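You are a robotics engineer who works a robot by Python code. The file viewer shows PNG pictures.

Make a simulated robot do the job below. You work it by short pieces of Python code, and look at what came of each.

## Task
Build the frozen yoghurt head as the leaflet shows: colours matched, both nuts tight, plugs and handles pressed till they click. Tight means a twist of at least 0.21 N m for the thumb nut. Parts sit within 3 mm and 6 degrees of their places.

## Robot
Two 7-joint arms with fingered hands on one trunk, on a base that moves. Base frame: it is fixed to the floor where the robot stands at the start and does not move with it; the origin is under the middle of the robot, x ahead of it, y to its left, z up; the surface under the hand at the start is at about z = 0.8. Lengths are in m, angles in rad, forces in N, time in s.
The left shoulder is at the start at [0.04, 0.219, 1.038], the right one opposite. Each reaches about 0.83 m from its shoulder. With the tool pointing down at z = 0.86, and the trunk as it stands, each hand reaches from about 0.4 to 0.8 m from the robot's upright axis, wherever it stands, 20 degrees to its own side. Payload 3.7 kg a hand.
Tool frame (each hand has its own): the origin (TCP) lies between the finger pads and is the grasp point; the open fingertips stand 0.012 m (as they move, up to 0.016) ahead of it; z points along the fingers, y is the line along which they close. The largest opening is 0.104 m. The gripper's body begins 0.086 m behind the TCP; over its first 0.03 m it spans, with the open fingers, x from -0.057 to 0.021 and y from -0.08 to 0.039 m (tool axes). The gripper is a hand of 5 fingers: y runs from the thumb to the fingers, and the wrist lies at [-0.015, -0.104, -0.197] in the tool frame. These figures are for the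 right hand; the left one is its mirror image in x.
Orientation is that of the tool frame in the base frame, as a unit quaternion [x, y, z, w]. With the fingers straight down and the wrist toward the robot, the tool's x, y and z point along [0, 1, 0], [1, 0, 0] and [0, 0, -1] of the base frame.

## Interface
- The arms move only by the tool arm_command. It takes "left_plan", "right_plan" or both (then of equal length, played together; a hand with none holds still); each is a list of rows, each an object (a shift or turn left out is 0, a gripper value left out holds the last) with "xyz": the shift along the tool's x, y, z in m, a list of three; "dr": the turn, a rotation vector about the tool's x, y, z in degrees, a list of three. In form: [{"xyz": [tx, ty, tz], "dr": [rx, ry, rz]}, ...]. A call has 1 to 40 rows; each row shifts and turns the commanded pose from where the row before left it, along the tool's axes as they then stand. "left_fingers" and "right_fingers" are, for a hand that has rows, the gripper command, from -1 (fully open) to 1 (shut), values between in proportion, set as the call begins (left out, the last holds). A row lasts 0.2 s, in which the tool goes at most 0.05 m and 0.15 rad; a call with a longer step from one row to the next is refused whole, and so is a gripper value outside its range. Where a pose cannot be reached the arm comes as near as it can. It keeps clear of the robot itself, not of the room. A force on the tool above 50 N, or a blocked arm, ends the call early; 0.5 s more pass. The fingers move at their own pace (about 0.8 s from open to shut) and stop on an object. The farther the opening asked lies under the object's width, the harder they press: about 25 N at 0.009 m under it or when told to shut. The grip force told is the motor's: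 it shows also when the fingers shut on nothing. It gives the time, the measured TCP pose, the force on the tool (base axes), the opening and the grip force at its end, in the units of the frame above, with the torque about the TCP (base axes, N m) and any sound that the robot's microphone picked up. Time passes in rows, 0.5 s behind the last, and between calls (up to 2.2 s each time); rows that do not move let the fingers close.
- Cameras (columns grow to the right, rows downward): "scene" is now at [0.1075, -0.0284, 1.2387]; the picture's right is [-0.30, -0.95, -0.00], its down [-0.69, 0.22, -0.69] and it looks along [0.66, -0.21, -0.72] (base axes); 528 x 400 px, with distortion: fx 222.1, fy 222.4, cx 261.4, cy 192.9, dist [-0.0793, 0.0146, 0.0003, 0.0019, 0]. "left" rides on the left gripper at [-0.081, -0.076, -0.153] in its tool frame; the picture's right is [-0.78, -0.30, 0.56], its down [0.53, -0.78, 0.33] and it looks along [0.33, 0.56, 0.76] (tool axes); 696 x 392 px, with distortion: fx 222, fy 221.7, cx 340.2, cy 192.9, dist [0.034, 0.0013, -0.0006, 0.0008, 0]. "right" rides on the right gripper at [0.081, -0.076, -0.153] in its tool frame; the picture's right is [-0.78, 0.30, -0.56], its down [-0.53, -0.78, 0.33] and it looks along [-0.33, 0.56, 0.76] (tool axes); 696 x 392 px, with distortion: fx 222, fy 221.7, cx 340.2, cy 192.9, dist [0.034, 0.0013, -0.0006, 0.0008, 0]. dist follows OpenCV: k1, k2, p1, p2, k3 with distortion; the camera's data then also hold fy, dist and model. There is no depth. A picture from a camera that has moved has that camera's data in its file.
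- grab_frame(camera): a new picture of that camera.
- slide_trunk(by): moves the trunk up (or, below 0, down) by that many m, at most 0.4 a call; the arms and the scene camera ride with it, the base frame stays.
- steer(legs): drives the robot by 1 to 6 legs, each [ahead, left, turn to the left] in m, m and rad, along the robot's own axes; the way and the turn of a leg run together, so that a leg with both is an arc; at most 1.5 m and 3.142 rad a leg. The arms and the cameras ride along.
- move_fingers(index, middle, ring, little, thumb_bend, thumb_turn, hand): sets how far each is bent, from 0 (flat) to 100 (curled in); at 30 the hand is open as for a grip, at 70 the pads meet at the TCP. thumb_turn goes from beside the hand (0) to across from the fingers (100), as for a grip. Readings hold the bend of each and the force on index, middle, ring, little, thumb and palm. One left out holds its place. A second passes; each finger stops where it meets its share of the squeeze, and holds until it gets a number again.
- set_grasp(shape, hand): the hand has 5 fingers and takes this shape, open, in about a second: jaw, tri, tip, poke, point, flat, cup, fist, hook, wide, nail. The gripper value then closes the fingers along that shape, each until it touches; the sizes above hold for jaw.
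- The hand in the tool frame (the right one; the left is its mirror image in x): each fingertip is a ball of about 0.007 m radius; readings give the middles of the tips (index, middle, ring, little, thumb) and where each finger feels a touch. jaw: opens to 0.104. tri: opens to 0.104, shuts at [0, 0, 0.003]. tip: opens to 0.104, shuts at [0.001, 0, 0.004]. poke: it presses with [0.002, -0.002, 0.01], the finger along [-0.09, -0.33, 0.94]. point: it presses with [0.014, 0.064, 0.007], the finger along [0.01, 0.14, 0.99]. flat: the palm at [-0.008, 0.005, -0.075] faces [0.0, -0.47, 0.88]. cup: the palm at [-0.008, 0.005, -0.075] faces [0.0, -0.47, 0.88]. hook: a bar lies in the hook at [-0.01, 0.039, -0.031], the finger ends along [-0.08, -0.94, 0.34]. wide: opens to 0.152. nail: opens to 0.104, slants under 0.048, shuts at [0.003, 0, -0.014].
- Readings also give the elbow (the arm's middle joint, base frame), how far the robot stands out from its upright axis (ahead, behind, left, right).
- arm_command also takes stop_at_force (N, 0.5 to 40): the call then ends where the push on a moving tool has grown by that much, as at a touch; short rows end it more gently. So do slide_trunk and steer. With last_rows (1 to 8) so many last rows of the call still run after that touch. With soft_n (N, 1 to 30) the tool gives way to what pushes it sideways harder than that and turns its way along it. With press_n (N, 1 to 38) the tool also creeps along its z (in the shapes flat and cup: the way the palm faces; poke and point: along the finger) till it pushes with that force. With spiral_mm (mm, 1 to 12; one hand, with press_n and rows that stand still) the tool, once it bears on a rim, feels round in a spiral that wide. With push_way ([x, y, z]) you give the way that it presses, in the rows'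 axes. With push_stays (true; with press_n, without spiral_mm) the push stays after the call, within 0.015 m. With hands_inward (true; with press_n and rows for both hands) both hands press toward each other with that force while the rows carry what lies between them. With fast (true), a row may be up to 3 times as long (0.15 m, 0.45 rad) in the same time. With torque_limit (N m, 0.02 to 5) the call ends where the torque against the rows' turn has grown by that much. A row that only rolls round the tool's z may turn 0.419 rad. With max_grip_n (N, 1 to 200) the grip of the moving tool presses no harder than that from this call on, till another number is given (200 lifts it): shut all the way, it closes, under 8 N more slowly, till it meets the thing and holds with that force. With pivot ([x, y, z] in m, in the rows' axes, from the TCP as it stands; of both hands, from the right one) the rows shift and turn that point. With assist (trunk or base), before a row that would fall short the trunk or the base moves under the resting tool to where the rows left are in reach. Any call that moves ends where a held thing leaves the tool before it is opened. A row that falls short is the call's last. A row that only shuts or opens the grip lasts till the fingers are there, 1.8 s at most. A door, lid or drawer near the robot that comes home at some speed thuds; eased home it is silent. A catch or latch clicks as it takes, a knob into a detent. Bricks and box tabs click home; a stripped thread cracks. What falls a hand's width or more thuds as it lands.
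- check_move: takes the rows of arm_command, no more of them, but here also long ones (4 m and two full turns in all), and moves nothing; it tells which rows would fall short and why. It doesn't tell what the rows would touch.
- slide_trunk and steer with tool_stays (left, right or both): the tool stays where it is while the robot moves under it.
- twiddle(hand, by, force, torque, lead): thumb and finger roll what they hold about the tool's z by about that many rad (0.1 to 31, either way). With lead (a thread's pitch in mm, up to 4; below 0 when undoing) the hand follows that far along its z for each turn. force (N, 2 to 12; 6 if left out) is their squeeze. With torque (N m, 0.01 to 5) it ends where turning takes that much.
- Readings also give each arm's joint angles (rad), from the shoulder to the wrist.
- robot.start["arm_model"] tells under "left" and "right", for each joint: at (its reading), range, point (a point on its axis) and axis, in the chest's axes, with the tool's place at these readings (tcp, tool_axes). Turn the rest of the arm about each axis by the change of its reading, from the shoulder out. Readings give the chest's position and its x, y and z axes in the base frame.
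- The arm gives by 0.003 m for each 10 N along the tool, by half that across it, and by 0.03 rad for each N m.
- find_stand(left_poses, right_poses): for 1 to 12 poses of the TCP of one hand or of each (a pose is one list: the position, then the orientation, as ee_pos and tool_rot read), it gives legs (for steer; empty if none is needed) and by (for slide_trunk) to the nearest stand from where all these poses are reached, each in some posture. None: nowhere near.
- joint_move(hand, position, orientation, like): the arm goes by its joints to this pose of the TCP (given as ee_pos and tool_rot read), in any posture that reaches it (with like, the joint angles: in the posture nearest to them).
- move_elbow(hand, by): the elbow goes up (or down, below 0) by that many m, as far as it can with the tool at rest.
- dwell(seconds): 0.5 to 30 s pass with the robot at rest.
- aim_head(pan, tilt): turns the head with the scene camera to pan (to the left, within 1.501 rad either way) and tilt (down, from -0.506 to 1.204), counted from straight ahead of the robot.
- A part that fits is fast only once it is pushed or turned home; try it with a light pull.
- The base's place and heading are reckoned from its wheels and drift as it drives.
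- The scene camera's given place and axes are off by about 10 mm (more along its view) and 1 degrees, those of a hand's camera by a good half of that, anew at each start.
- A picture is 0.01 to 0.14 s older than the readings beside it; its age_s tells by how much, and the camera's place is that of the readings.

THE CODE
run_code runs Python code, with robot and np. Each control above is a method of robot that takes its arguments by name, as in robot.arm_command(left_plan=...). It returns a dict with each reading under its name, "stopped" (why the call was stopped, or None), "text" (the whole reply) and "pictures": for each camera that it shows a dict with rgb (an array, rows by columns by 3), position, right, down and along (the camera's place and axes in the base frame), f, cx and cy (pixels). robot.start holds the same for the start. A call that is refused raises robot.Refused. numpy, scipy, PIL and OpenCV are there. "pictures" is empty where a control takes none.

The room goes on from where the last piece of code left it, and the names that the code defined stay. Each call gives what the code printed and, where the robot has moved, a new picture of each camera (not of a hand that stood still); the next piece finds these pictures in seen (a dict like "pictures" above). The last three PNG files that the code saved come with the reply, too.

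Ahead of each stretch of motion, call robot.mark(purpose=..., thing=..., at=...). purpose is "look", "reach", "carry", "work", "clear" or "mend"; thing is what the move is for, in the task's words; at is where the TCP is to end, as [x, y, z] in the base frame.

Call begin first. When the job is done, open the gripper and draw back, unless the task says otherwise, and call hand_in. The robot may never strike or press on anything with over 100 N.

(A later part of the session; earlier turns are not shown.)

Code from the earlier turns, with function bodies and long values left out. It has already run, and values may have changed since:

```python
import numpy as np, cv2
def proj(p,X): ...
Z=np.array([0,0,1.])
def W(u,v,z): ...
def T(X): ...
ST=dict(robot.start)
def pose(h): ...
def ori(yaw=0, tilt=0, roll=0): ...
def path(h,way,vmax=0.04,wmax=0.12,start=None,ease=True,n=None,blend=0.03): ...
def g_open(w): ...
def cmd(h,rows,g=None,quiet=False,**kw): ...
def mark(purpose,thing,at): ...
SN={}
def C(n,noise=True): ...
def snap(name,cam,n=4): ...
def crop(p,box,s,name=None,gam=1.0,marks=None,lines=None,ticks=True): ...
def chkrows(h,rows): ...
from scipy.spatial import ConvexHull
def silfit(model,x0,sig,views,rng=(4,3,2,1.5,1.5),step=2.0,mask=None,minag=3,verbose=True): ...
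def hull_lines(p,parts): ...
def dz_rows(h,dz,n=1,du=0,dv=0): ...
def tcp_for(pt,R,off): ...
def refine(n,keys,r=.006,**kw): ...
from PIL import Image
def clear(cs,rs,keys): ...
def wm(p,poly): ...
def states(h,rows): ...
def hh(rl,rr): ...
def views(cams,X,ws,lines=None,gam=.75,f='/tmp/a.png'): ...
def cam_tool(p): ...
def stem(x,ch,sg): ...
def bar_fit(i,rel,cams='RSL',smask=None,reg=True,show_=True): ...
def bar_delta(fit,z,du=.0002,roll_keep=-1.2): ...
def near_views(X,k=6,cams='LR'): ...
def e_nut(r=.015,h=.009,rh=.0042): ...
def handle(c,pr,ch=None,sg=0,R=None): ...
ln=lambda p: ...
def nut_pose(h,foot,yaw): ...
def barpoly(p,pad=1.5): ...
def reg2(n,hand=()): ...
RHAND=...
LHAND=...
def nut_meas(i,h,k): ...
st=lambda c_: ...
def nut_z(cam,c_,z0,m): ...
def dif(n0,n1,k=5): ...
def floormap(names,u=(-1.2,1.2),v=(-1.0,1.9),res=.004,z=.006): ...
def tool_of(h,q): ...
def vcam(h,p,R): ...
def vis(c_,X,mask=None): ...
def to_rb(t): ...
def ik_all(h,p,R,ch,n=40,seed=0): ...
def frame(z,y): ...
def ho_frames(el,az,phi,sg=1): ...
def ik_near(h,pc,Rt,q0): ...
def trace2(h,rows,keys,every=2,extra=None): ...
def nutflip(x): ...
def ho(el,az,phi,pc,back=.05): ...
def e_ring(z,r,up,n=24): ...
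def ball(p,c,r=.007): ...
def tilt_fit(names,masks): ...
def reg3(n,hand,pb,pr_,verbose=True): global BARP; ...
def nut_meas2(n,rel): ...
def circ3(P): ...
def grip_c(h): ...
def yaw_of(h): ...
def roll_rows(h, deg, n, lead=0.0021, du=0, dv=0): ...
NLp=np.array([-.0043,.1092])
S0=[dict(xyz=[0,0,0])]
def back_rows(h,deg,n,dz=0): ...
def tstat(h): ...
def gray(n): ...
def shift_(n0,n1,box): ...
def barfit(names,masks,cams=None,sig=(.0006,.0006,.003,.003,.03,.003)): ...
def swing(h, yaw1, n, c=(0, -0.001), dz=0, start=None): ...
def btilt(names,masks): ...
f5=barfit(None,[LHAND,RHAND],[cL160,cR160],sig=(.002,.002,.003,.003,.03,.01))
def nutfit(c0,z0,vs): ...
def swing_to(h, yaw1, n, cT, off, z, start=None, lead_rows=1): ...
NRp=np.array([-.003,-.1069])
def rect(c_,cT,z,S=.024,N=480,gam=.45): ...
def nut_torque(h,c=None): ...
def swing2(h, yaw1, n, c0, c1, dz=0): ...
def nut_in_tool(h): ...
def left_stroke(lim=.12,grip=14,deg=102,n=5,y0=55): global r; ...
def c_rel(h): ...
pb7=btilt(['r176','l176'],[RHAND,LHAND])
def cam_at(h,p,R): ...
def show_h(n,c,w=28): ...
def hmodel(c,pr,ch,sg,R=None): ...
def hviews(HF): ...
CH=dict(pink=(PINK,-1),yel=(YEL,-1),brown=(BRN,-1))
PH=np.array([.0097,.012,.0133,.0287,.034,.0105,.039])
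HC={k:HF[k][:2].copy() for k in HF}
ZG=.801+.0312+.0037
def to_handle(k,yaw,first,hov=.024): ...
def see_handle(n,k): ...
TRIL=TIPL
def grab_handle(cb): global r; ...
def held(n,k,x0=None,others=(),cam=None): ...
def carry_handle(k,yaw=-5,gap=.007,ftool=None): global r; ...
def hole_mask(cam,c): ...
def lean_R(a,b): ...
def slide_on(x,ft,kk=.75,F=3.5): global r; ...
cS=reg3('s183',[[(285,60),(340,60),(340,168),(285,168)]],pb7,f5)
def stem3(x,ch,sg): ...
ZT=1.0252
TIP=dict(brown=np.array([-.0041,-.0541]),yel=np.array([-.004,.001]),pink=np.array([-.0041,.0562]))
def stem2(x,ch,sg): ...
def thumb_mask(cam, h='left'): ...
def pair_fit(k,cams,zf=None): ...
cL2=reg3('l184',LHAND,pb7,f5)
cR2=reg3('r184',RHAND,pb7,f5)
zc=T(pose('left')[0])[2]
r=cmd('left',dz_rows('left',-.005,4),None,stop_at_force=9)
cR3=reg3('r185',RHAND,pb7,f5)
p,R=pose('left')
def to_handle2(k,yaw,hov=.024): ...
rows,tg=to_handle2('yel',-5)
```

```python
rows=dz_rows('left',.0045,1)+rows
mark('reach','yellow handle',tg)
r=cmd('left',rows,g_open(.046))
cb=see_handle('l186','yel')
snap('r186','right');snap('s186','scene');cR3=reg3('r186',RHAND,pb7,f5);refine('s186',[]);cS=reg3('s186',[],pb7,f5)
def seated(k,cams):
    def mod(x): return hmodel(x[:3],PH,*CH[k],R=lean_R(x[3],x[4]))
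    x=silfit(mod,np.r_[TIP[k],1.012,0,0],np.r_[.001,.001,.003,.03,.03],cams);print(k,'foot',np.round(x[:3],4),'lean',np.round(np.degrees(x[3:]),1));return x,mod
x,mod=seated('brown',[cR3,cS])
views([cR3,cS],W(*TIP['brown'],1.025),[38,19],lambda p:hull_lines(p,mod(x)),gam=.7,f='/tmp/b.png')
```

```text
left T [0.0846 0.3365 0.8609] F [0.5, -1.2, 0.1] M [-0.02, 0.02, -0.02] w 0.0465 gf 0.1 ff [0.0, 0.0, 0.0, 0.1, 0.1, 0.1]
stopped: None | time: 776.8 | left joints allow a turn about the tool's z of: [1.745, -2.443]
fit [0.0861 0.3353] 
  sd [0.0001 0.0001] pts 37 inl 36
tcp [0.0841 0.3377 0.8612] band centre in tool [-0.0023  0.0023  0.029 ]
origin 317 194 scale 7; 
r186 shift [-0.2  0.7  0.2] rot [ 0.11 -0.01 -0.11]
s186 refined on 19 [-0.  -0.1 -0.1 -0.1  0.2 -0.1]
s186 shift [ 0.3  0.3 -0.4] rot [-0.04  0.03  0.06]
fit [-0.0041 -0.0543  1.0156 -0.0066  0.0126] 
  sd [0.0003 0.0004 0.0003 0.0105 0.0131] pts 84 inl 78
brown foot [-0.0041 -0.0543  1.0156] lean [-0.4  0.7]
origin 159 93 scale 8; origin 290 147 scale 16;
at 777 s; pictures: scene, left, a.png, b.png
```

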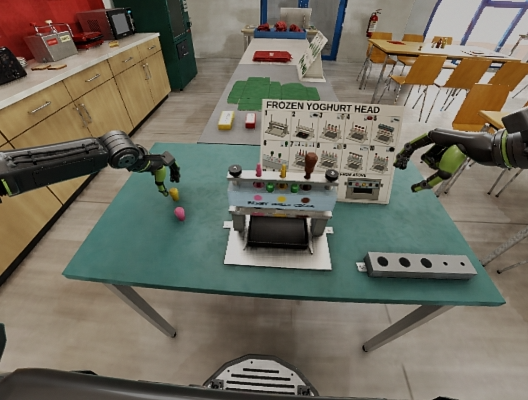

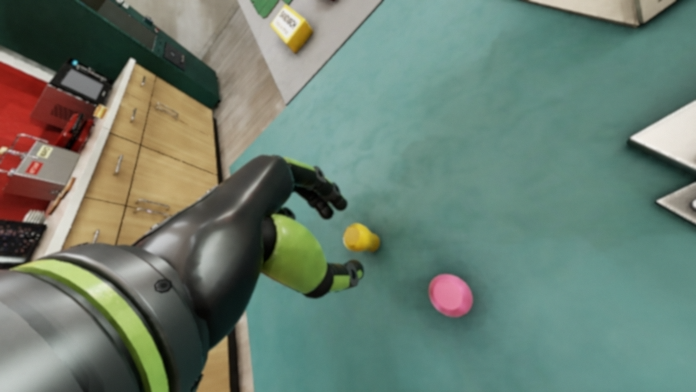

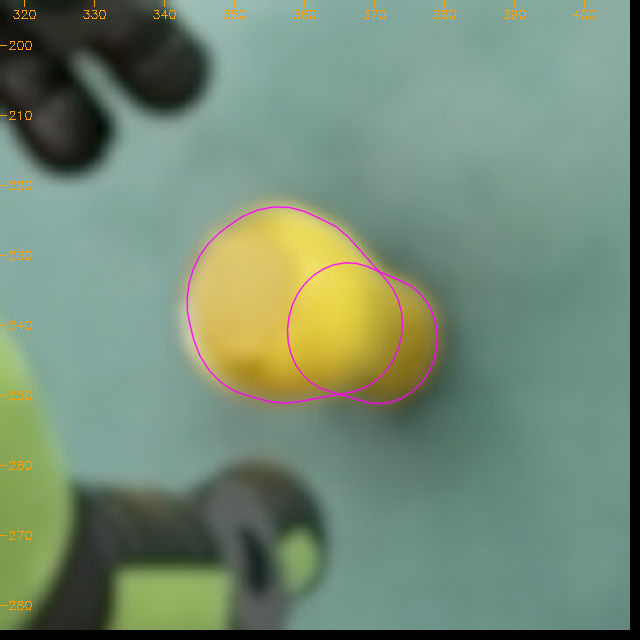

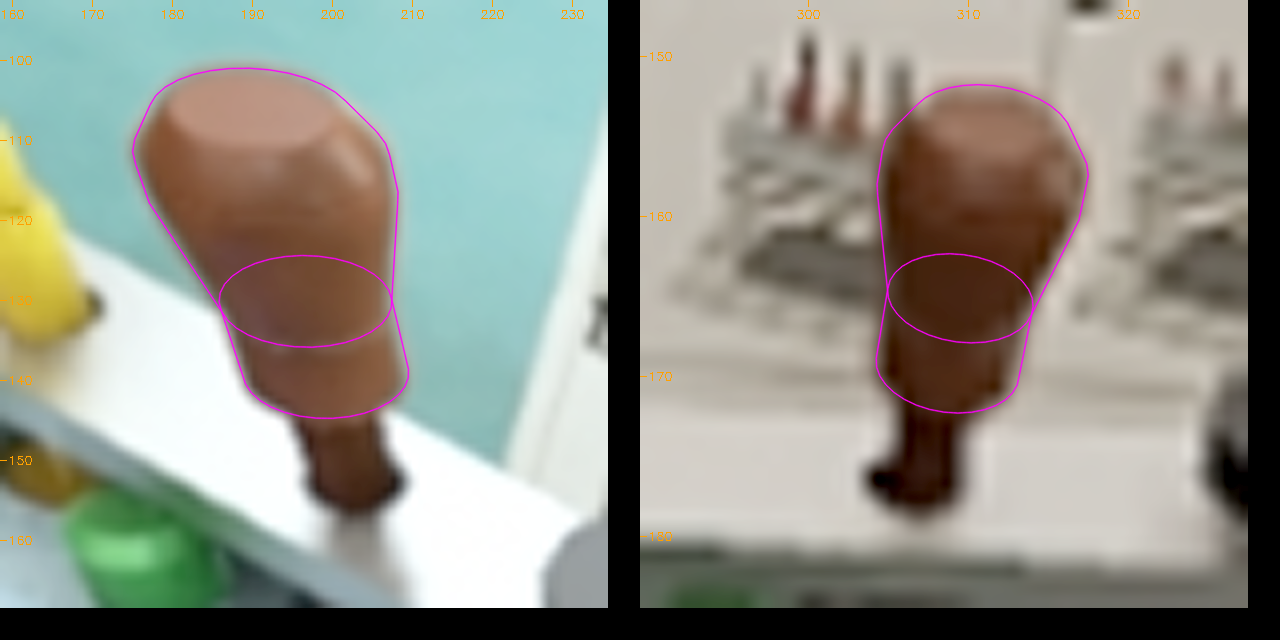

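```python
grab_handle(cb)
snap('l187','left');xh,foot,Rh,mod=held('l187','yel')
print(ST['left_finger forces'])
STEM={k:np.r_[TIP[k],0,0] for k in TIP}
def carry_handle(k,ftool,yaw=-5,gap=.006):
    p,R=pose('left');pT=T(p);Rg=ori(yaw);f=ftool;s=TIP[k]
    tg=tcp_for((s[0],s[1],ZT+gap),Rg,f);t=T(tg)
    way=[(W(pT[0],pT[1],.90),R),(W(pT[0]*.5,.205,1.07),Rg),(W(t[0],t[1]+.04,1.09),Rg),(tg+Z*.012,Rg),(tg,Rg)]
    rows=S0+path('left',way,vmax=.036,wmax=.12,blend=.025)
    print(len(rows),chkrows('left',rows)[:22]);hh(rows,S0*len(rows));trace2('left',rows,['stems','nuts','bar','block'],every=0)
    print('foot clearance',[round(min(v[0] for v in clear(np.array([T(p_+R_.apply(f-[0,0,.008]))]),np.array([.012]),['stems','nuts','bar','block']).values()),3) for p_,R_ in states('left',rows)])
    return rows,tg
c=nut_in_tool('left');rows,tg=carry_handle('yel',np.array([c[0]*.5+.0006,c[1],T(pose('left')[0])[2]-.801]))
```

```text
left T [0.0882 0.3332 0.8364] F [0.0, -0.8, -0.2] M [0.03, -0.03, 0.01] w 0.0385 gf 0.0 ff [0.1, 0.1, 0.1, 0.0, 0.0, 0.1]
stopped: None | time: 777.9 | left joints allow a turn about the tool's z of: [1.745, -2.443]
left T [0.0881 0.3331 0.8367] F [0.7, 0.5, 0.1] M [0.02, 0.0, 0.03] w 0.0188 gf 6.3 ff [2.2, 2.6, 0.0, 0.1, 5.1, 0.0]
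stopped: None | time: 779.8 | left joints allow a turn about the tool's z of: [1.745, -2.443]
touch (array([ 0.0016, -0.0004]), np.float64(0.01371835684850321)) tips (array([ 0.0027, -0.0011]), np.float64(0.019060684456962077))
[[-0.0068, 0.0104, 0.0042], [0.0075, 0.012, 0.0039], None, None, [0.0008, -0.0141, 0.003]]
fit [ 0.0014 -0.0002  0.0048  0.0306 -0.0274] 
  sd [0.0004 0.0005 0.0007 0.0113 0.0095] pts 35 inl 34
foot [0.0868 0.3342 0.7997] axis lean u,v deg [2.1 1.3] foot in tool [ 0.0005 -0.0011  0.036 ]
[2.2, 2.6, 0.0, 0.1, 5.1, 0.0]
17 every row is in reach

hand to hand [0.45 0.45 0.45 0.44 0.42 0.41 0.39 0.37 0.35 0.32 0.29 0.26 0.23 0.19 0.16 0.13 0.12]
min clearance 0.039 end [ 2.18  0.24 -1.77  1.67  1.53 -1.31  1.36]
foot clearance [0.23, 0.223, 0.212, 0.194, 0.171, 0.15, 0.129, 0.111, 0.095, 0.078, 0.051, 0.031, 0.028, 0.024, 0.026, 0.013, 0.002]
at 780 s; pictures: scene, left
```

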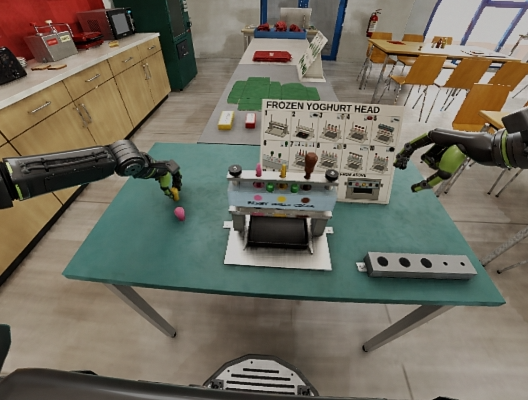

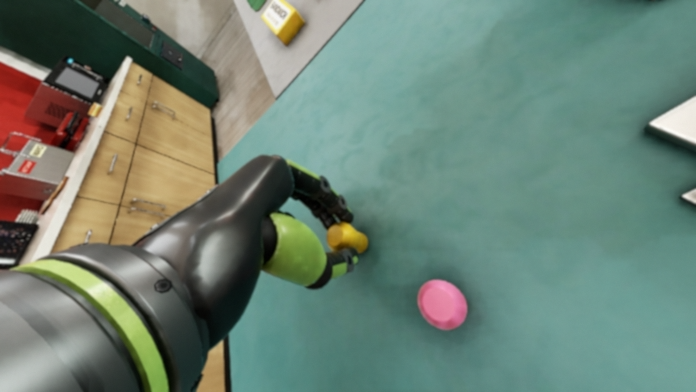

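```python
rows,tg=carry_handle('yel',np.array([.001,-.001,.0357]),gap=.008)
mark('carry','yellow handle',tg)
r=cmd('left',rows,1,max_grip_n=18);grip_c('left')
def look3(i,k):
    global cL2,cR2,cS
    snap('l%d'%i,'left');snap('r%d'%i,'right');snap('s%d'%i,'scene',8);refine('s%d'%i,[])
    cL2=reg3('l%d'%i,LHAND,pb7,f5);cR2=reg3('r%d'%i,RHAND,pb7,f5);uv=proj(C('s%d'%i),W(*TIP[k],1.03)).astype(int)
    cS=reg3('s%d'%i,[[(uv[0]-20,60),(uv[0]+30,60),(uv[0]+30,uv[1]),(uv[0]-20,uv[1])]],pb7,f5)
look3(188,'yel')
xp,ft=pair_fit('yel',[cL2,cR2,cS])
```

```text
17 every row is in reach

hand to hand [0.45 0.45 0.45 0.44 0.42 0.41 0.39 0.37 0.35 0.32 0.29 0.26 0.23 0.19 0.16 0.13 0.12]
min clearance 0.04 end [ 2.19  0.24 -1.77  1.67  1.53 -1.31  1.36]
foot clearance [0.23, 0.223, 0.211, 0.193, 0.17, 0.149, 0.128, 0.111, 0.094, 0.078, 0.051, 0.031, 0.028, 0.024, 0.027, 0.015, 0.004]
left T [-0.0025  0.0002  1.0678] F [0.1, -0.8, -0.1] M [0.02, 0.02, 0.0] w 0.017 gf 18.3 ff [8.4, 9.3, 0.1, 0.0, 16.4, 0.1]
stopped: None | time: 784.3 | left joints allow a turn about the tool's z of: [2.443, -1.571]
touch (array([0.0017, 0.    ]), np.float64(0.0132287855855452)) tips (array([ 0.004 , -0.0002]), np.float64(0.01832888175450327))
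s188 refined on 15 [-0.  -0.  -0.  -0.   0.1 -0. ]
l188 shift [1.  0.5 0.8] rot [-0.03 -0.02  0.01]
r188 shift [ 0.7 -1.1 -0.8] rot [ 0.05 -0.03 -0.05]
s188 shift [ 0.   0.1 -0.1] rot [ 0.    0.05 -0.  ]
fit [-0.0015  0.0017  1.0626  0.0196  0.0073 -0.0042  0.001   0.0011 -0.0003] 
  sd [0.0002 0.0002 0.0002 0.0081 0.0082 0.0003 0.0004 0.0083 0.0093] pts 107 inl 88
band prior [-0.0017  0.0039  1.0639] foot [-0.0022  0.0015  1.0314] lean deg [1.1 0.4] tip [-0.0042  0.001 ] foot-tip mm [2.  0.5] foot in tool [ 0.0017 -0.0004  0.0355]
origin 317 204 scale 8; origin 111 59 scale 8; origin 264 141 scale 16;
at 784 s; pictures: scene, left, a.png
```

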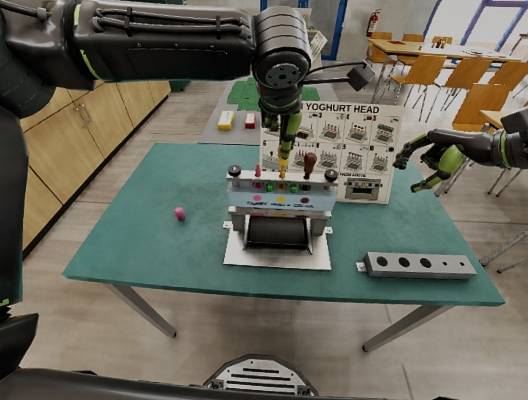

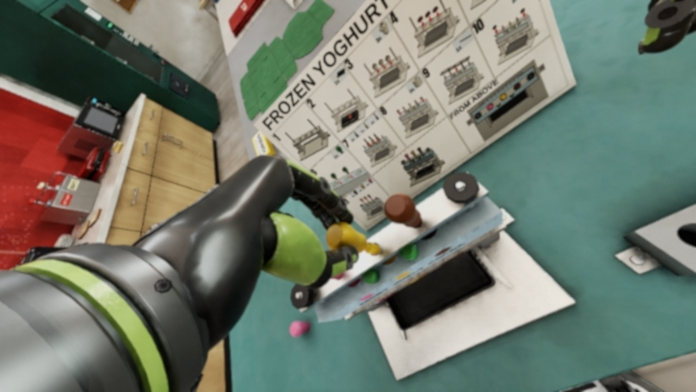

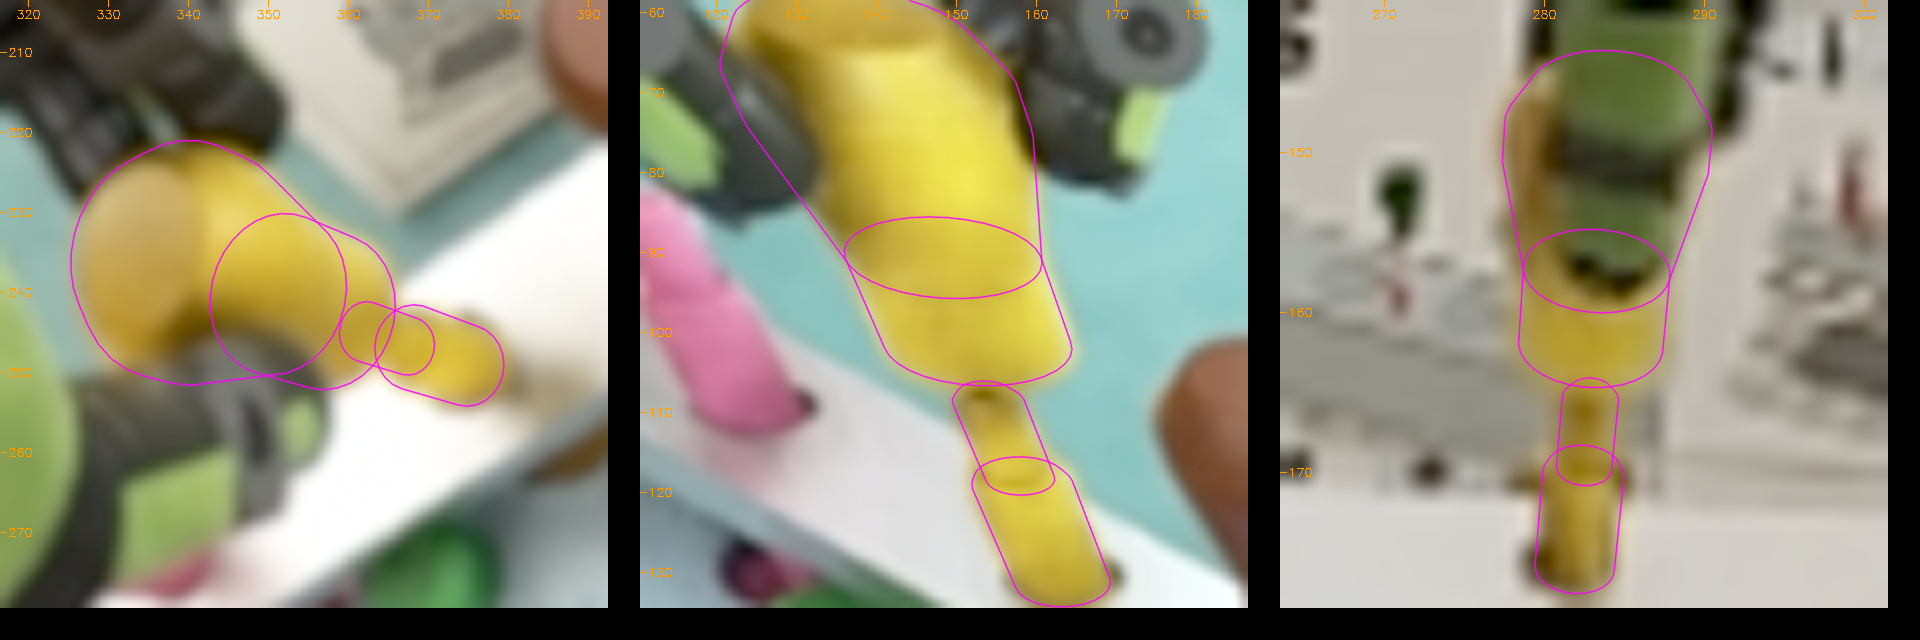

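```python
def feed(xp,ft):
    global r
    zc=T(pose('left')[0])[2];d=xp[5:7]-ft[:2];gap=ft[2]-ZT
    rows=dz_rows('left',-.0012,1,*d)+dz_rows('left',-(gap+.017),8)
    r=cmd('left',rows,None,stop_at_force=4);print('gap %.4f'%gap,'went down %.4f'%(zc-T(pose('left')[0])[2]),r.get('heard'))
feed(xp,ft)
snap('l189','left');snap('r189','right');cR3=reg3('r189',RHAND,pb7,f5)
views([C('l189'),cR3],W(*TIP['yel'],1.03),[38,38],None,gam=.7)
```

```text
left T [-0.0057 -0.0013  1.0501] F [0.3, -0.2, 0.6] M [0.03, -0.01, -0.02] w 0.0165 gf 18.2 ff [8.4, 10.1, 0.1, 0.0, 17.0, 0.1]
stopped: stopped in row 9 (left hand): the force on the tool changed by as much as was asked; the commanded pose now lies on the row's line, as far along as the tool got | time: 786.6 | left joints allow a turn about the tool's z of: [2.443, -1.571] | heard: snap | stopped in row 9 (left hand): the force on the tool changed by as much as was asked; the commanded pose now lies on the row's line, as far along as the tool got
gap 0.0062 went down 0.0177 snap
r189 shift [ 0.9 -1.1 -0.8] rot [ 0.03 -0.06 -0.06]
origin 310 200 scale 8; origin 113 65 scale 8;
at 787 s; pictures: scene, left, a.png
```

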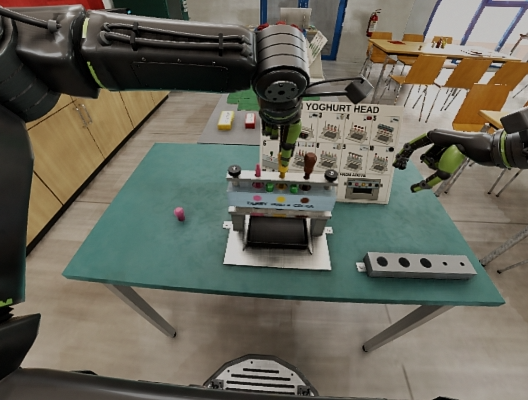

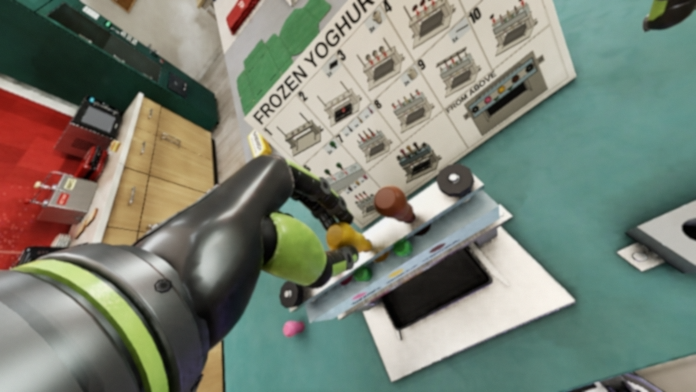

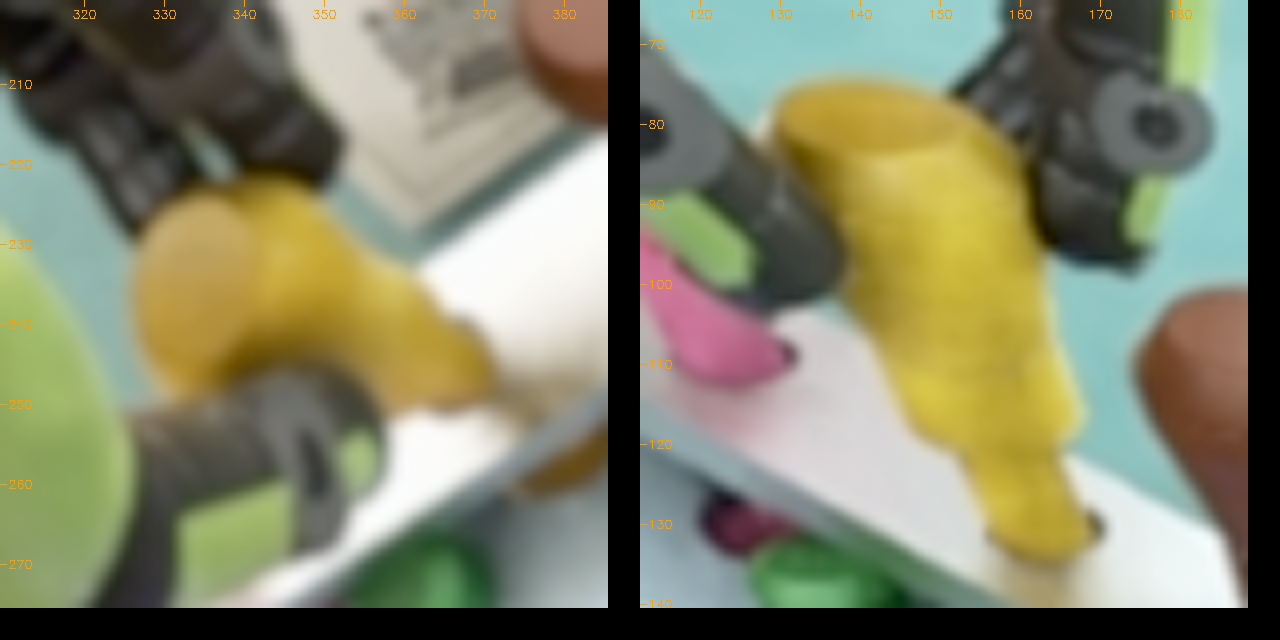

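```python
mark('work','yellow handle',pose('left')[0])
zc=T(pose('left')[0])[2]
r=cmd('left',dz_rows('left',-.014,7),1,max_grip_n=25,stop_at_force=16);print('went down %.4f'%(zc-T(pose('left')[0])[2]),r.get('heard'))
snap('r190','right');cR4=reg3('r190',RHAND,pb7,f5)
views([cR3,cR4],W(*TIP['yel'],1.03),[38,38],None,gam=.7)
print(shift_('r189','r190',(142,108,170,124)),shift_('r189','r190',(176,100,210,150)))
```

```text
left T [-0.0044 -0.0015  1.0499] F [0.3, 0.5, 3.5] M [0.0, -0.03, 0.02] w 0.0158 gf 24.8 ff [12.3, 13.9, 0.1, 0.1, 24.7, 0.0]
stopped: stopped in row 7 (left hand): the force on the tool changed by as much as was asked; the commanded pose now lies on the row's line, as far along as the tool got | time: 788.6 | left joints allow a turn about the tool's z of: [2.443, -1.571] | stopped in row 7 (left hand): the force on the tool changed by as much as was asked; the commanded pose now lies on the row's line, as far along as the tool got
went down 0.0002 None
r190 shift [ 0.7 -0.9 -1. ] rot [ 0.05 -0.09 -0.02]
origin 113 65 scale 8; origin 114 65 scale 8; 
(array([0.8 , 0.32], dtype=float32), 0.889) (array([0.67, 0.23], dtype=float32), 0.997)
at 789 s; pictures: scene, a.png
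```

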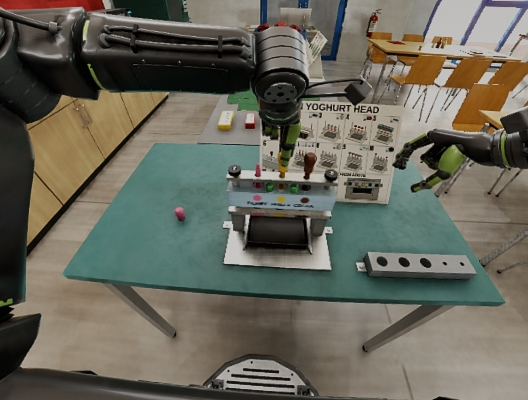

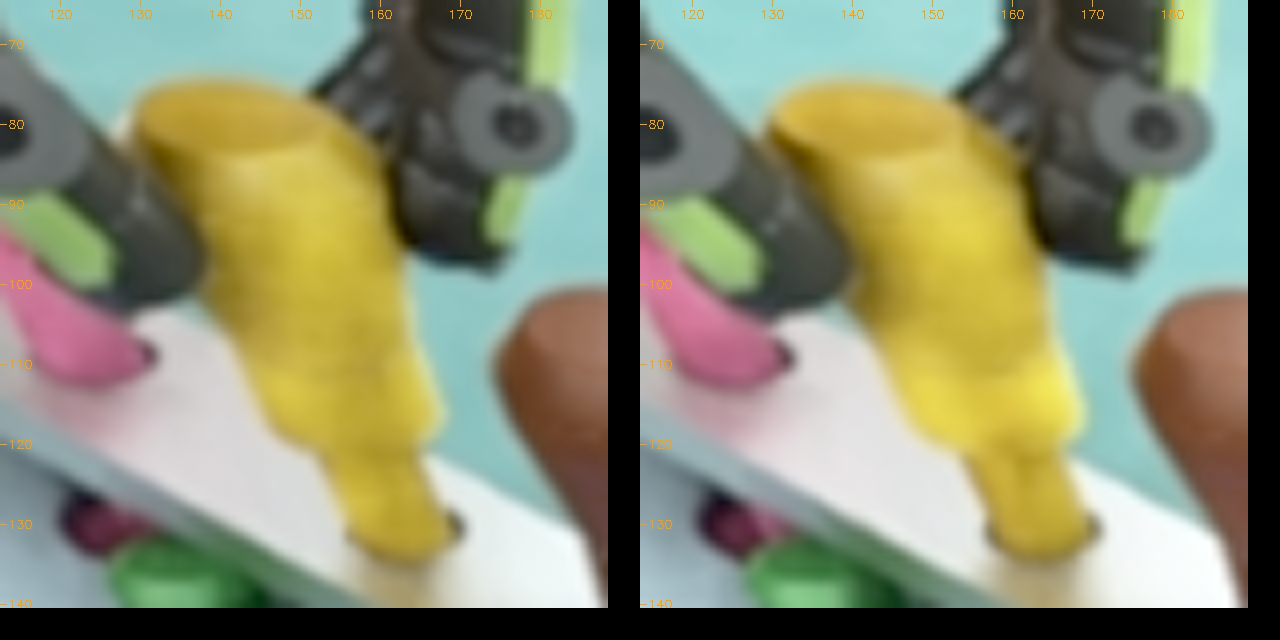

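```python
rows,tg=to_handle2('pink',-5);rows=dz_rows('left',.002,1)+rows
print(len(rows),chkrows('left',rows)[:22]);trace2('left',rows,['stems','nuts','block','bar','leaf'],every=0)
mark('reach','pink handle',tg)
r=cmd('left',rows,g_open(.046))
cb=see_handle('l191','pink')
```

```text
16 every row is in reach

min clearance 0.028 end [ 1.82  1.07 -2.03  1.99  1.01 -0.9   1.06]
left T [0.0085 0.289  0.8634] F [0.6, 0.4, -0.7] M [-0.01, 0.04, 0.05] w 0.0462 gf 0.1 ff [0.0, 0.0, 0.0, 0.0, 0.0, 0.0]
stopped: None | time: 792.8 | left joints allow a turn about the tool's z of: [3.491, -2.269]
fit [0.0081 0.2889] 
  sd [0.0001 0.0001] pts 35 inl 33
tcp [0.0078 0.2892 0.8636] band centre in tool [-0.0004  0.0006  0.0314]
origin 317 196 scale 7;
at 793 s; pictures: scene, left, a.png
```

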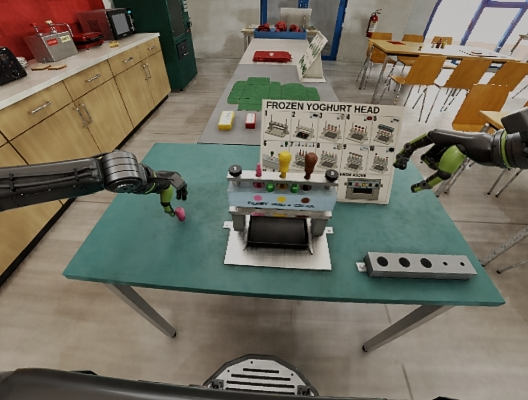

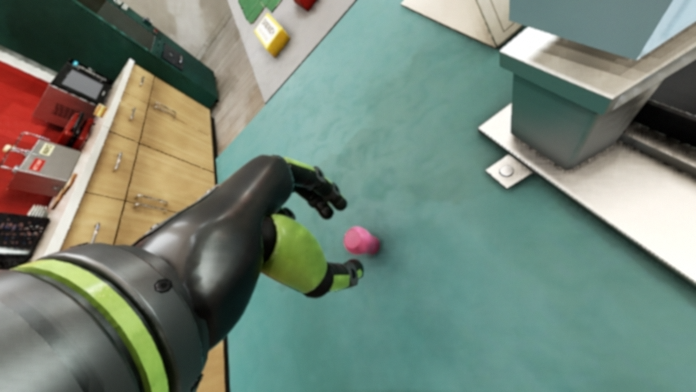

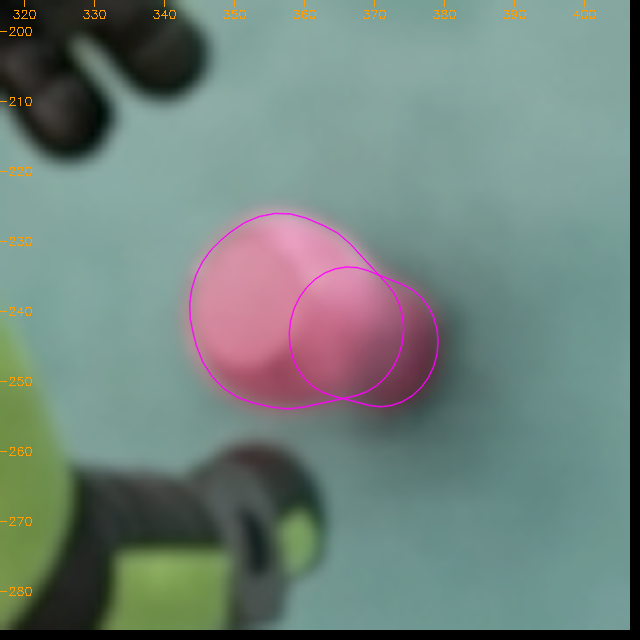

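```python
grab_handle(cb+[.0005,0,0])
snap('l192','left');xh,foot,Rh,mod=held('l192','pink')
print(ST['left_finger forces'])
rows,tg=carry_handle('pink',np.array([.001,-.0005,max(T(pose('left')[0])[2]-.801,.035)]),gap=.008)
```

```text
left T [0.0093 0.2892 0.8351] F [0.4, 0.6, -0.6] M [-0.01, 0.02, 0.03] w 0.0383 gf 0.0 ff [0.1, 0.0, 0.1, 0.1, 0.1, 0.0]
stopped: None | time: 793.8 | left joints allow a turn about the tool's z of: [3.491, -2.269]
left T [0.0093 0.2895 0.8356] F [1.0, -1.0, 0.9] M [-0.01, -0.02, 0.01] w 0.0198 gf 5.8 ff [3.1, 2.1, 0.0, 0.1, 5.0, 0.1]
stopped: None | time: 795.5 | left joints allow a turn about the tool's z of: [3.491, -2.269]
touch (array([ 0.0015, -0.0007]), np.float64(0.013665839332355692)) tips (array([ 0.0011, -0.0006]), np.float64(0.018849169316682377))
[[-0.0053, 0.0112, 0.0043], [0.0061, 0.0122, 0.0045], None, None, [0.0006, -0.0143, 0.0032]]
fit [0.0003 0.0004 0.0038 0.0238 0.0052] 
  sd [0.0004 0.0004 0.0007 0.0119 0.0097] pts 34 inl 34
foot [0.0079 0.2906 0.7987] axis lean u,v deg [ 1.8 -0.7] foot in tool [ 0.0004 -0.0004  0.035 ]
[3.1, 2.1, 0.0, 0.1, 5.0, 0.1]
14 every row is in reach

hand to hand [0.42 0.41 0.41 0.4  0.39 0.37 0.35 0.34 0.32 0.28 0.25 0.22 0.18 0.18]
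min clearance 0.04 end [ 2.17  0.41 -1.76  1.79  1.5  -1.32  1.31]
foot clearance [0.184, 0.175, 0.16, 0.143, 0.126, 0.11, 0.095, 0.083, 0.066, 0.042, 0.031, 0.034, 0.015, 0.004]
at 796 s; pictures: scene, left
```

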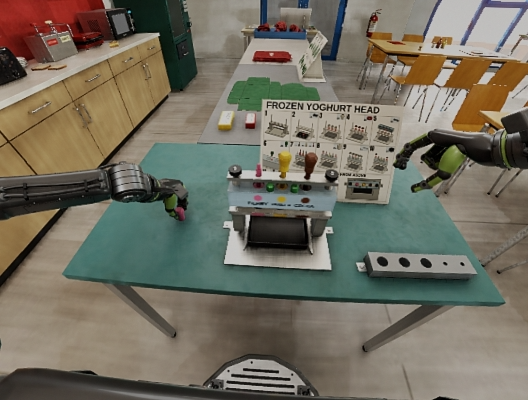

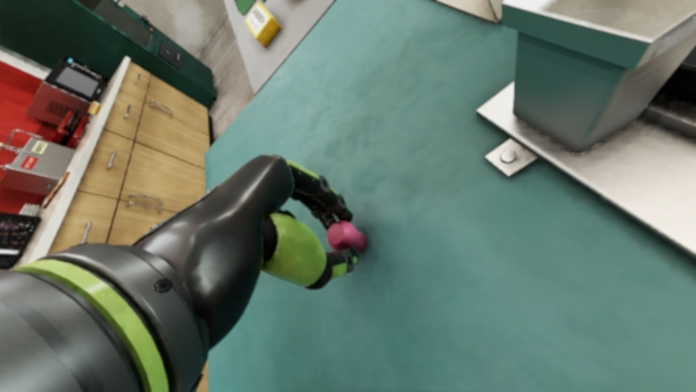

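```python
mark('carry','pink handle',tg)
r=cmd('left',rows,1,max_grip_n=18);grip_c('left')
look3(193,'pink')
xp,ft=pair_fit('pink',[cL2,cR2,cS])
```

```text
left T [-0.0037  0.0543  1.0679] F [0.0, 0.2, -0.2] M [0.01, 0.01, -0.04] w 0.0186 gf 15.9 ff [7.1, 6.7, 0.1, 0.0, 13.6, 0.0]
stopped: None | time: 798.8 | left joints allow a turn about the tool's z of: [2.443, -1.92]
touch (array([ 0.0014, -0.    ]), np.float64(0.013476542999327764)) tips (array([ 0.0024, -0.0007]), np.float64(0.01828014958629176))
s193 refined on 18 [-0.   0.  -0.   0.   0.1  0. ]
l193 shift [0.7 0.2 0.3] rot [-0.05 -0.08 -0.07]
r193 shift [ 0.8 -0.4 -0.8] rot [ 0.04 -0.04  0.02]
s193 shift [ 0.2  0.  -0.2] rot [-0.    0.07  0.02]
fit [-0.0037  0.0549  1.0634  0.0173  0.0198 -0.0043  0.056   0.0015 -0.0005] 
  sd [0.0002 0.0002 0.0002 0.0088 0.0091 0.0002 0.0004 0.0087 0.0095] pts 103 inl 82
band prior [-0.0049  0.0568  1.0641] foot [-0.0043  0.0543  1.0322] lean deg [1.  1.1] tip [-0.0043  0.056 ] foot-tip mm [ 0.  -1.7] foot in tool [-0.      0.0001  0.0349]
origin 316 203 scale 8; origin 67 35 scale 8; origin 238 140 scale 16;
at 799 s; pictures: scene, left, a.png
```

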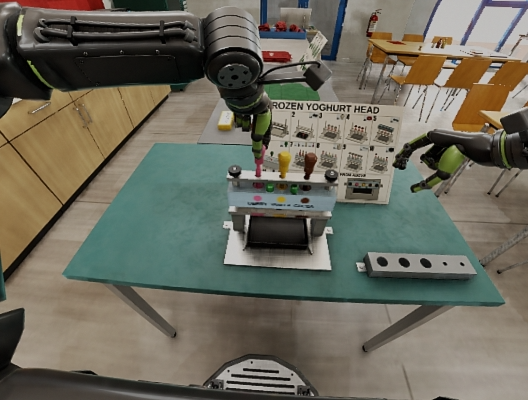

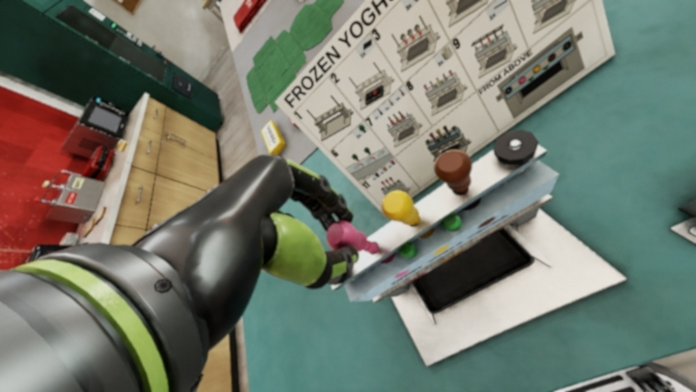

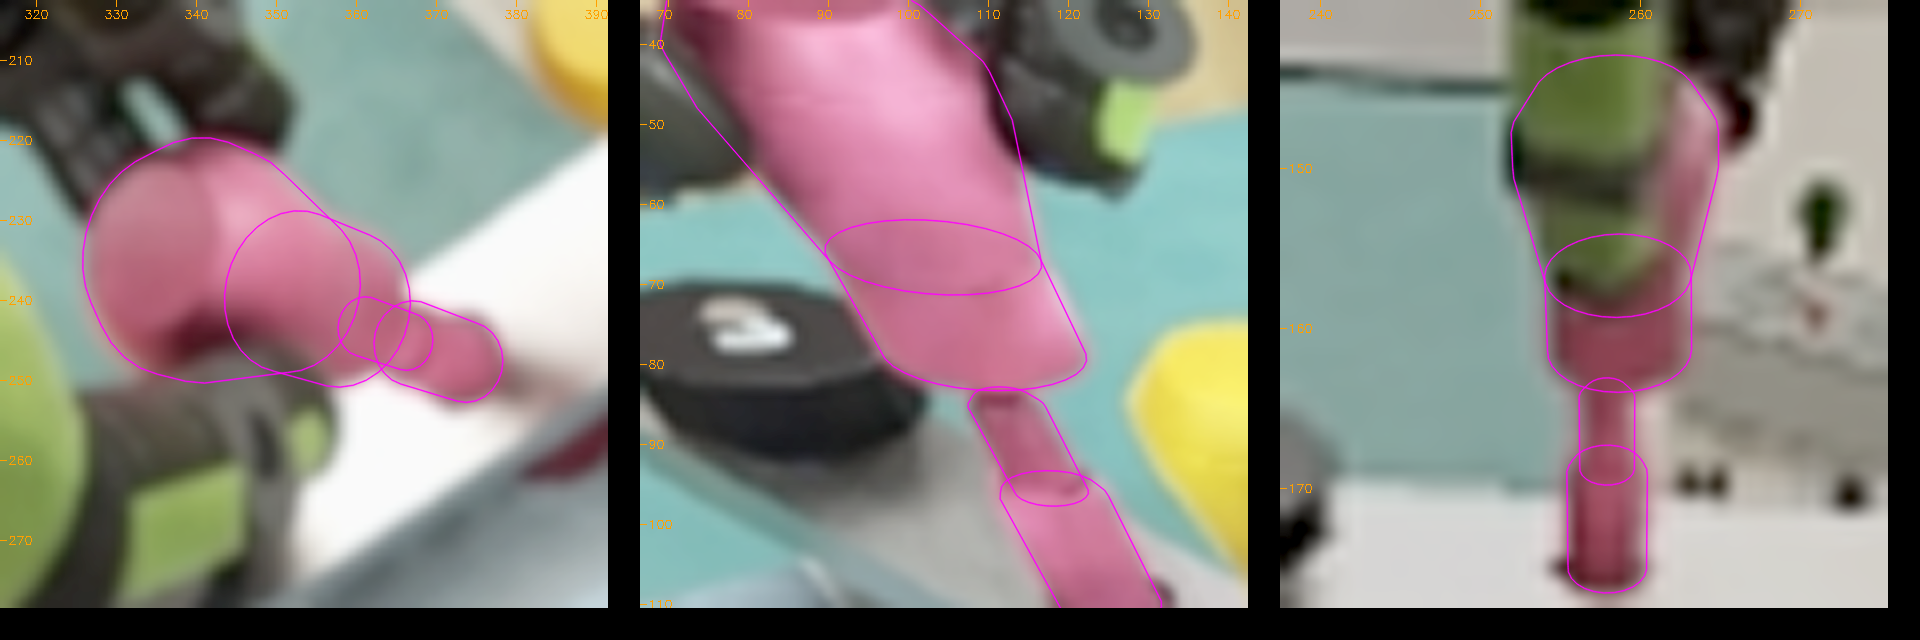

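```python
feed(xp,ft)
snap('l194','left');snap('r194','right');cR3=reg3('r194',RHAND,pb7,f5)
views([C('l194'),cR3],W(*TIP['pink'],1.03),[38,38],None,gam=.7)
```

```text
left T [-0.0038  0.0542  1.0504] F [-0.4, -0.5, 1.0] M [-0.01, 0.03, 0.0] w 0.0174 gf 17.2 ff [10.5, 8.8, 0.0, 0.1, 16.6, 0.1]
stopped: stopped in row 9 (left hand): the force on the tool changed by as much as was asked; the commanded pose now lies on the row's line, as far along as the tool got | time: 801.1 | left joints allow a turn about the tool's z of: [2.618, -2.094] | heard: snap | stopped in row 9 (left hand): the force on the tool changed by as much as was asked; the commanded pose now lies on the row's line, as far along as the tool got
gap 0.0070 went down 0.0175 snap
r194 shift [-0.6 -0.2 -0.5] rot [ 0.   -0.02  0.01]
origin 310 201 scale 8; origin 70 41 scale 8;
at 801 s; pictures: scene, left, a.png
```

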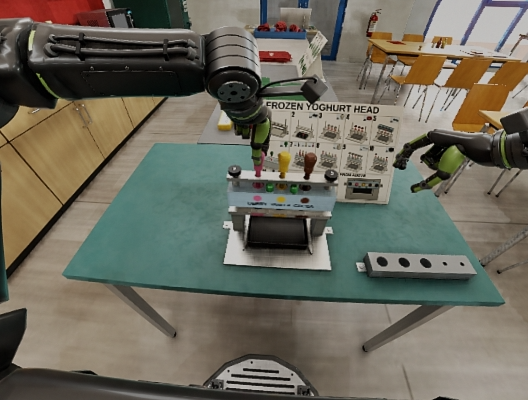

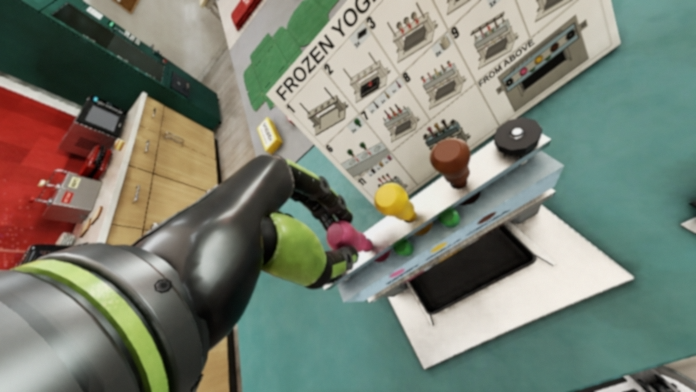

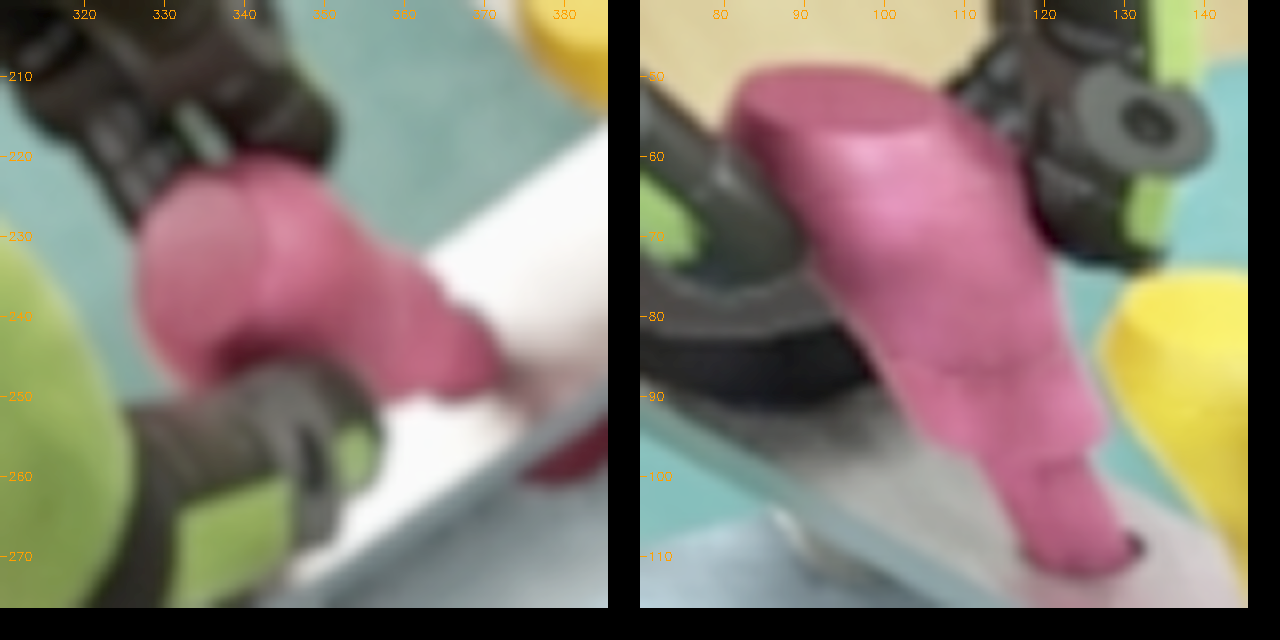

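```python
mark('work','pink handle',pose('left')[0])
zc=T(pose('left')[0])[2]
r=cmd('left',dz_rows('left',-.008,4),None,stop_at_force=7);print('went down %.4f'%(zc-T(pose('left')[0])[2]),r.get('heard'))
p,R=pose('left');pT=T(p);LP=W(-.09,.26,1.09);Rp=ori(-12,8,-15)
rows=dz_rows('left',.002,1)+S0+path('left',[(W(pT[0],pT[1],1.085),R),(LP,Rp)],vmax=.035,wmax=.12,blend=.02)
print(chkrows('left',rows)[:22]);trace2('left',rows,['stems','nuts','block','leaf'],every=0)
mark('clear','pink handle',LP)
r=cmd('left',rows,g_open(.06))
snap('l195','left',8);snap('r195','right',8);snap('s195','scene',8)
```

```text
left T [-0.0036  0.0545  1.0501] F [0.3, 0.1, 1.2] M [-0.03, 0.01, -0.02] w 0.0174 gf 17.6 ff [10.8, 9.2, 0.0, 0.0, 17.3, 0.0]
stopped: stopped in row 4 (left hand): the force on the tool changed by as much as was asked; the commanded pose now lies on the row's line, as far along as the tool got | time: 802.5 | left joints allow a turn about the tool's z of: [2.618, -2.094] | stopped in row 4 (left hand): the force on the tool changed by as much as was asked; the commanded pose now lies on the row's line, as far along as the tool got
went down 0.0003 None
every row is in reach

min clearance 0.028 end [ 2.22  1.37 -1.66  2.21  1.7  -1.16  0.78]
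left T [-0.0908  0.2618  1.0932] F [0.7, -1.0, 0.3] M [0.0, 0.01, 0.04] w 0.0612 gf 0.1 ff [0.1, 0.0, 0.1, 0.0, 0.1, 0.1]
stopped: None | time: 805.1 | left joints allow a turn about the tool's z of: [3.491, -2.793]
at 805 s; pictures: scene, left
```

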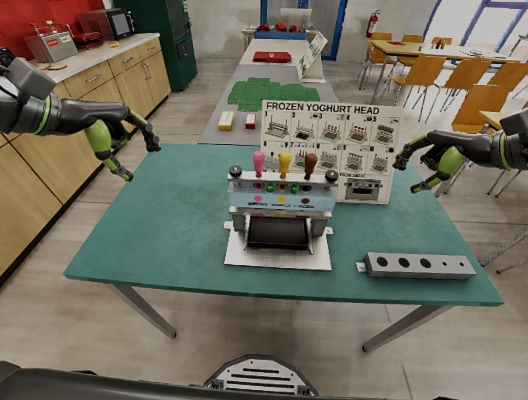

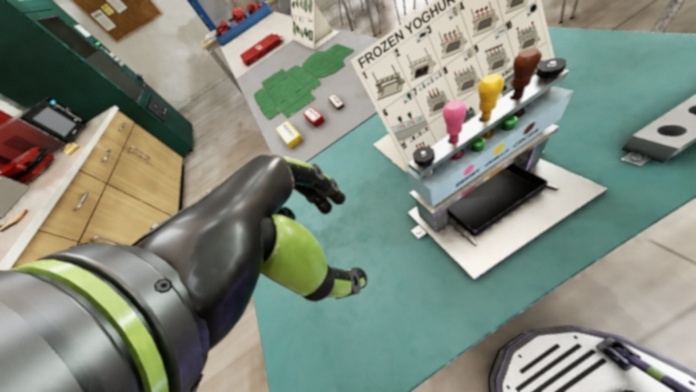

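```python
for n in('l195','r195','s195'): refine(n,[])
pbF=btilt(['l195','r195'],[LHAND,RHAND])
cL=reg3('l195',LHAND,pbF,f5);cR=reg3('r195',RHAND,pbF,f5);cS=reg3('s195',[],pbF,f5)
for k in('pink','yel','brown'): x,mod=seated(k,[cL,cR,cS])
nL,oL=nutfit(NLp,1.0084,[cL,cS]);nR,oR=nutfit(NRp,1.0084,[cR,cL]);print(np.round(T(nL),4),np.round(T(nR),4))
ims=[rect(reg3('r177',RHAND,pb7,f5,verbose=False),NRp,1.0084,N=360),rect(reg3('r179',RHAND,pb7,f5,verbose=False),NRp,1.0084,N=360),rect(cR,NRp,1.0084,N=360),rect(reg3('l194',LHAND,pb7,f5,verbose=False),NRp,1.0084,N=360)]
ims2=[rect(reg3('l179',LHAND,pb7,f5,verbose=False),NLp,1.0084,N=360),rect(reg3('l182',LHAND,pb7,f5,verbose=False),NLp,1.0084,N=360),rect(reg3('l189',LHAND,pb7,f5,verbose=False),NLp,1.0084,N=360),rect(cL,NLp,1.0084,N=360)]
Image.fromarray(np.vstack([np.hstack(ims),np.hstack(ims2)])).save('/tmp/a.png')
a=crop(SN['r195'],(30,30,300,330),3,None,gam=.8,ticks=False);b=crop(SN['l195'],(380,20,620,290),3,None,gam=.8,ticks=False);o=np.zeros((900,810+720,3),np.uint8);o[:900,:810]=a;o[:810,810:]=b
Image.fromarray(o).save('/tmp/b.png')
crop(SN['s195'],(200,90,410,285),6,'/tmp/c.png',gam=.85,ticks=False);
```

```text
l195 refined on 18 [-0.4 -0.2  0.3 -0.5 -0.1 -1.4]
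r195 refined on 21 [ 0.2 -0.1 -0.9 -0.1  0.5 -0.4]
s195 refined on 17 [ 0.1 -0.1 -0.1 -0.1  0.1  0.1]
pos [-0.0047  0.0008  0.9164] rot(u,v,z) deg [-0.16  0.09  0.24] sd [0.07 0.08 0.1 ] [0.06 0.09 0.03] pts 439 inl 422
block top at studs L,R [0.9661, 0.9667]
l195 shift [-0.   0.1  0.1] rot [-0.01 -0.01 -0.07]
r195 shift [-0. -0.  0.] rot [-0.   -0.    0.04]
s195 shift [ 0.1  0.  -0.2] rot [-0.07  0.06  0.09]
fit [-0.005   0.0563  1.0158  0.0082 -0.0023] 
  sd [0.0002 0.0002 0.0001 0.0069 0.0089] pts 137 inl 107
pink foot [-0.005   0.0563  1.0158] lean [ 0.5 -0.1]
fit [-0.0041  0.0001  1.016  -0.0087 -0.0026] 
  sd [0.0002 0.0002 0.0001 0.0064 0.0092] pts 132 inl 110
yel foot [-0.0041  0.0001  1.016 ] lean [-0.5 -0.1]
fit [-0.0036 -0.0541  1.0157 -0.0176  0.0077] 
  sd [0.0002 0.0002 0.0001 0.007  0.009 ] pts 128 inl 110
brown foot [-0.0036 -0.0541  1.0157] lean [-1.   0.4]
pos [-0.0044  0.1089  1.0092] rot(u,v,z) deg [0.   0.01 4.57] sd [0.39 0.25 0.4 ] [0.11 0.11 3.34] pts 86 inl 69
pos [-0.0045  0.1089  1.0093] rot(u,v,z) deg [-0.    0.01  5.85] sd [0.39 0.24 0.4 ] [0.11 0.11 3.15] pts 88 inl 70
pos [-0.0044  0.1089  1.0092] rot(u,v,z) deg [ 0.    0.01 40.59] sd [0.36 0.21 0.37] [0.11 0.11 2.66] pts 95 inl 77
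pos [-0.003  -0.1069  1.0092] rot(u,v,z) deg [ -0.02  -0.01 -15.09] sd [0.11 0.1  0.1 ] [0.11 0.11 1.77] pts 105 inl 84
pos [-0.0031 -0.1069  1.0092] rot(u,v,z) deg [-0.02  0.01 16.78] sd [0.13 0.12 0.11] [0.11 0.11 2.11] pts 89 inl 75
pos [-0.0031 -0.1069  1.0092] rot(u,v,z) deg [-0.02  0.01 18.29] sd [0.13 0.12 0.11] [0.11 0.11 2.22] pts 90 inl 73
[-0.0044  0.1089  1.0092] [-0.0031 -0.1069  1.0092]
/tmp/c.png origin 200 90 scale 6
at 805 s; pictures: a.png, b.png, c.png
```

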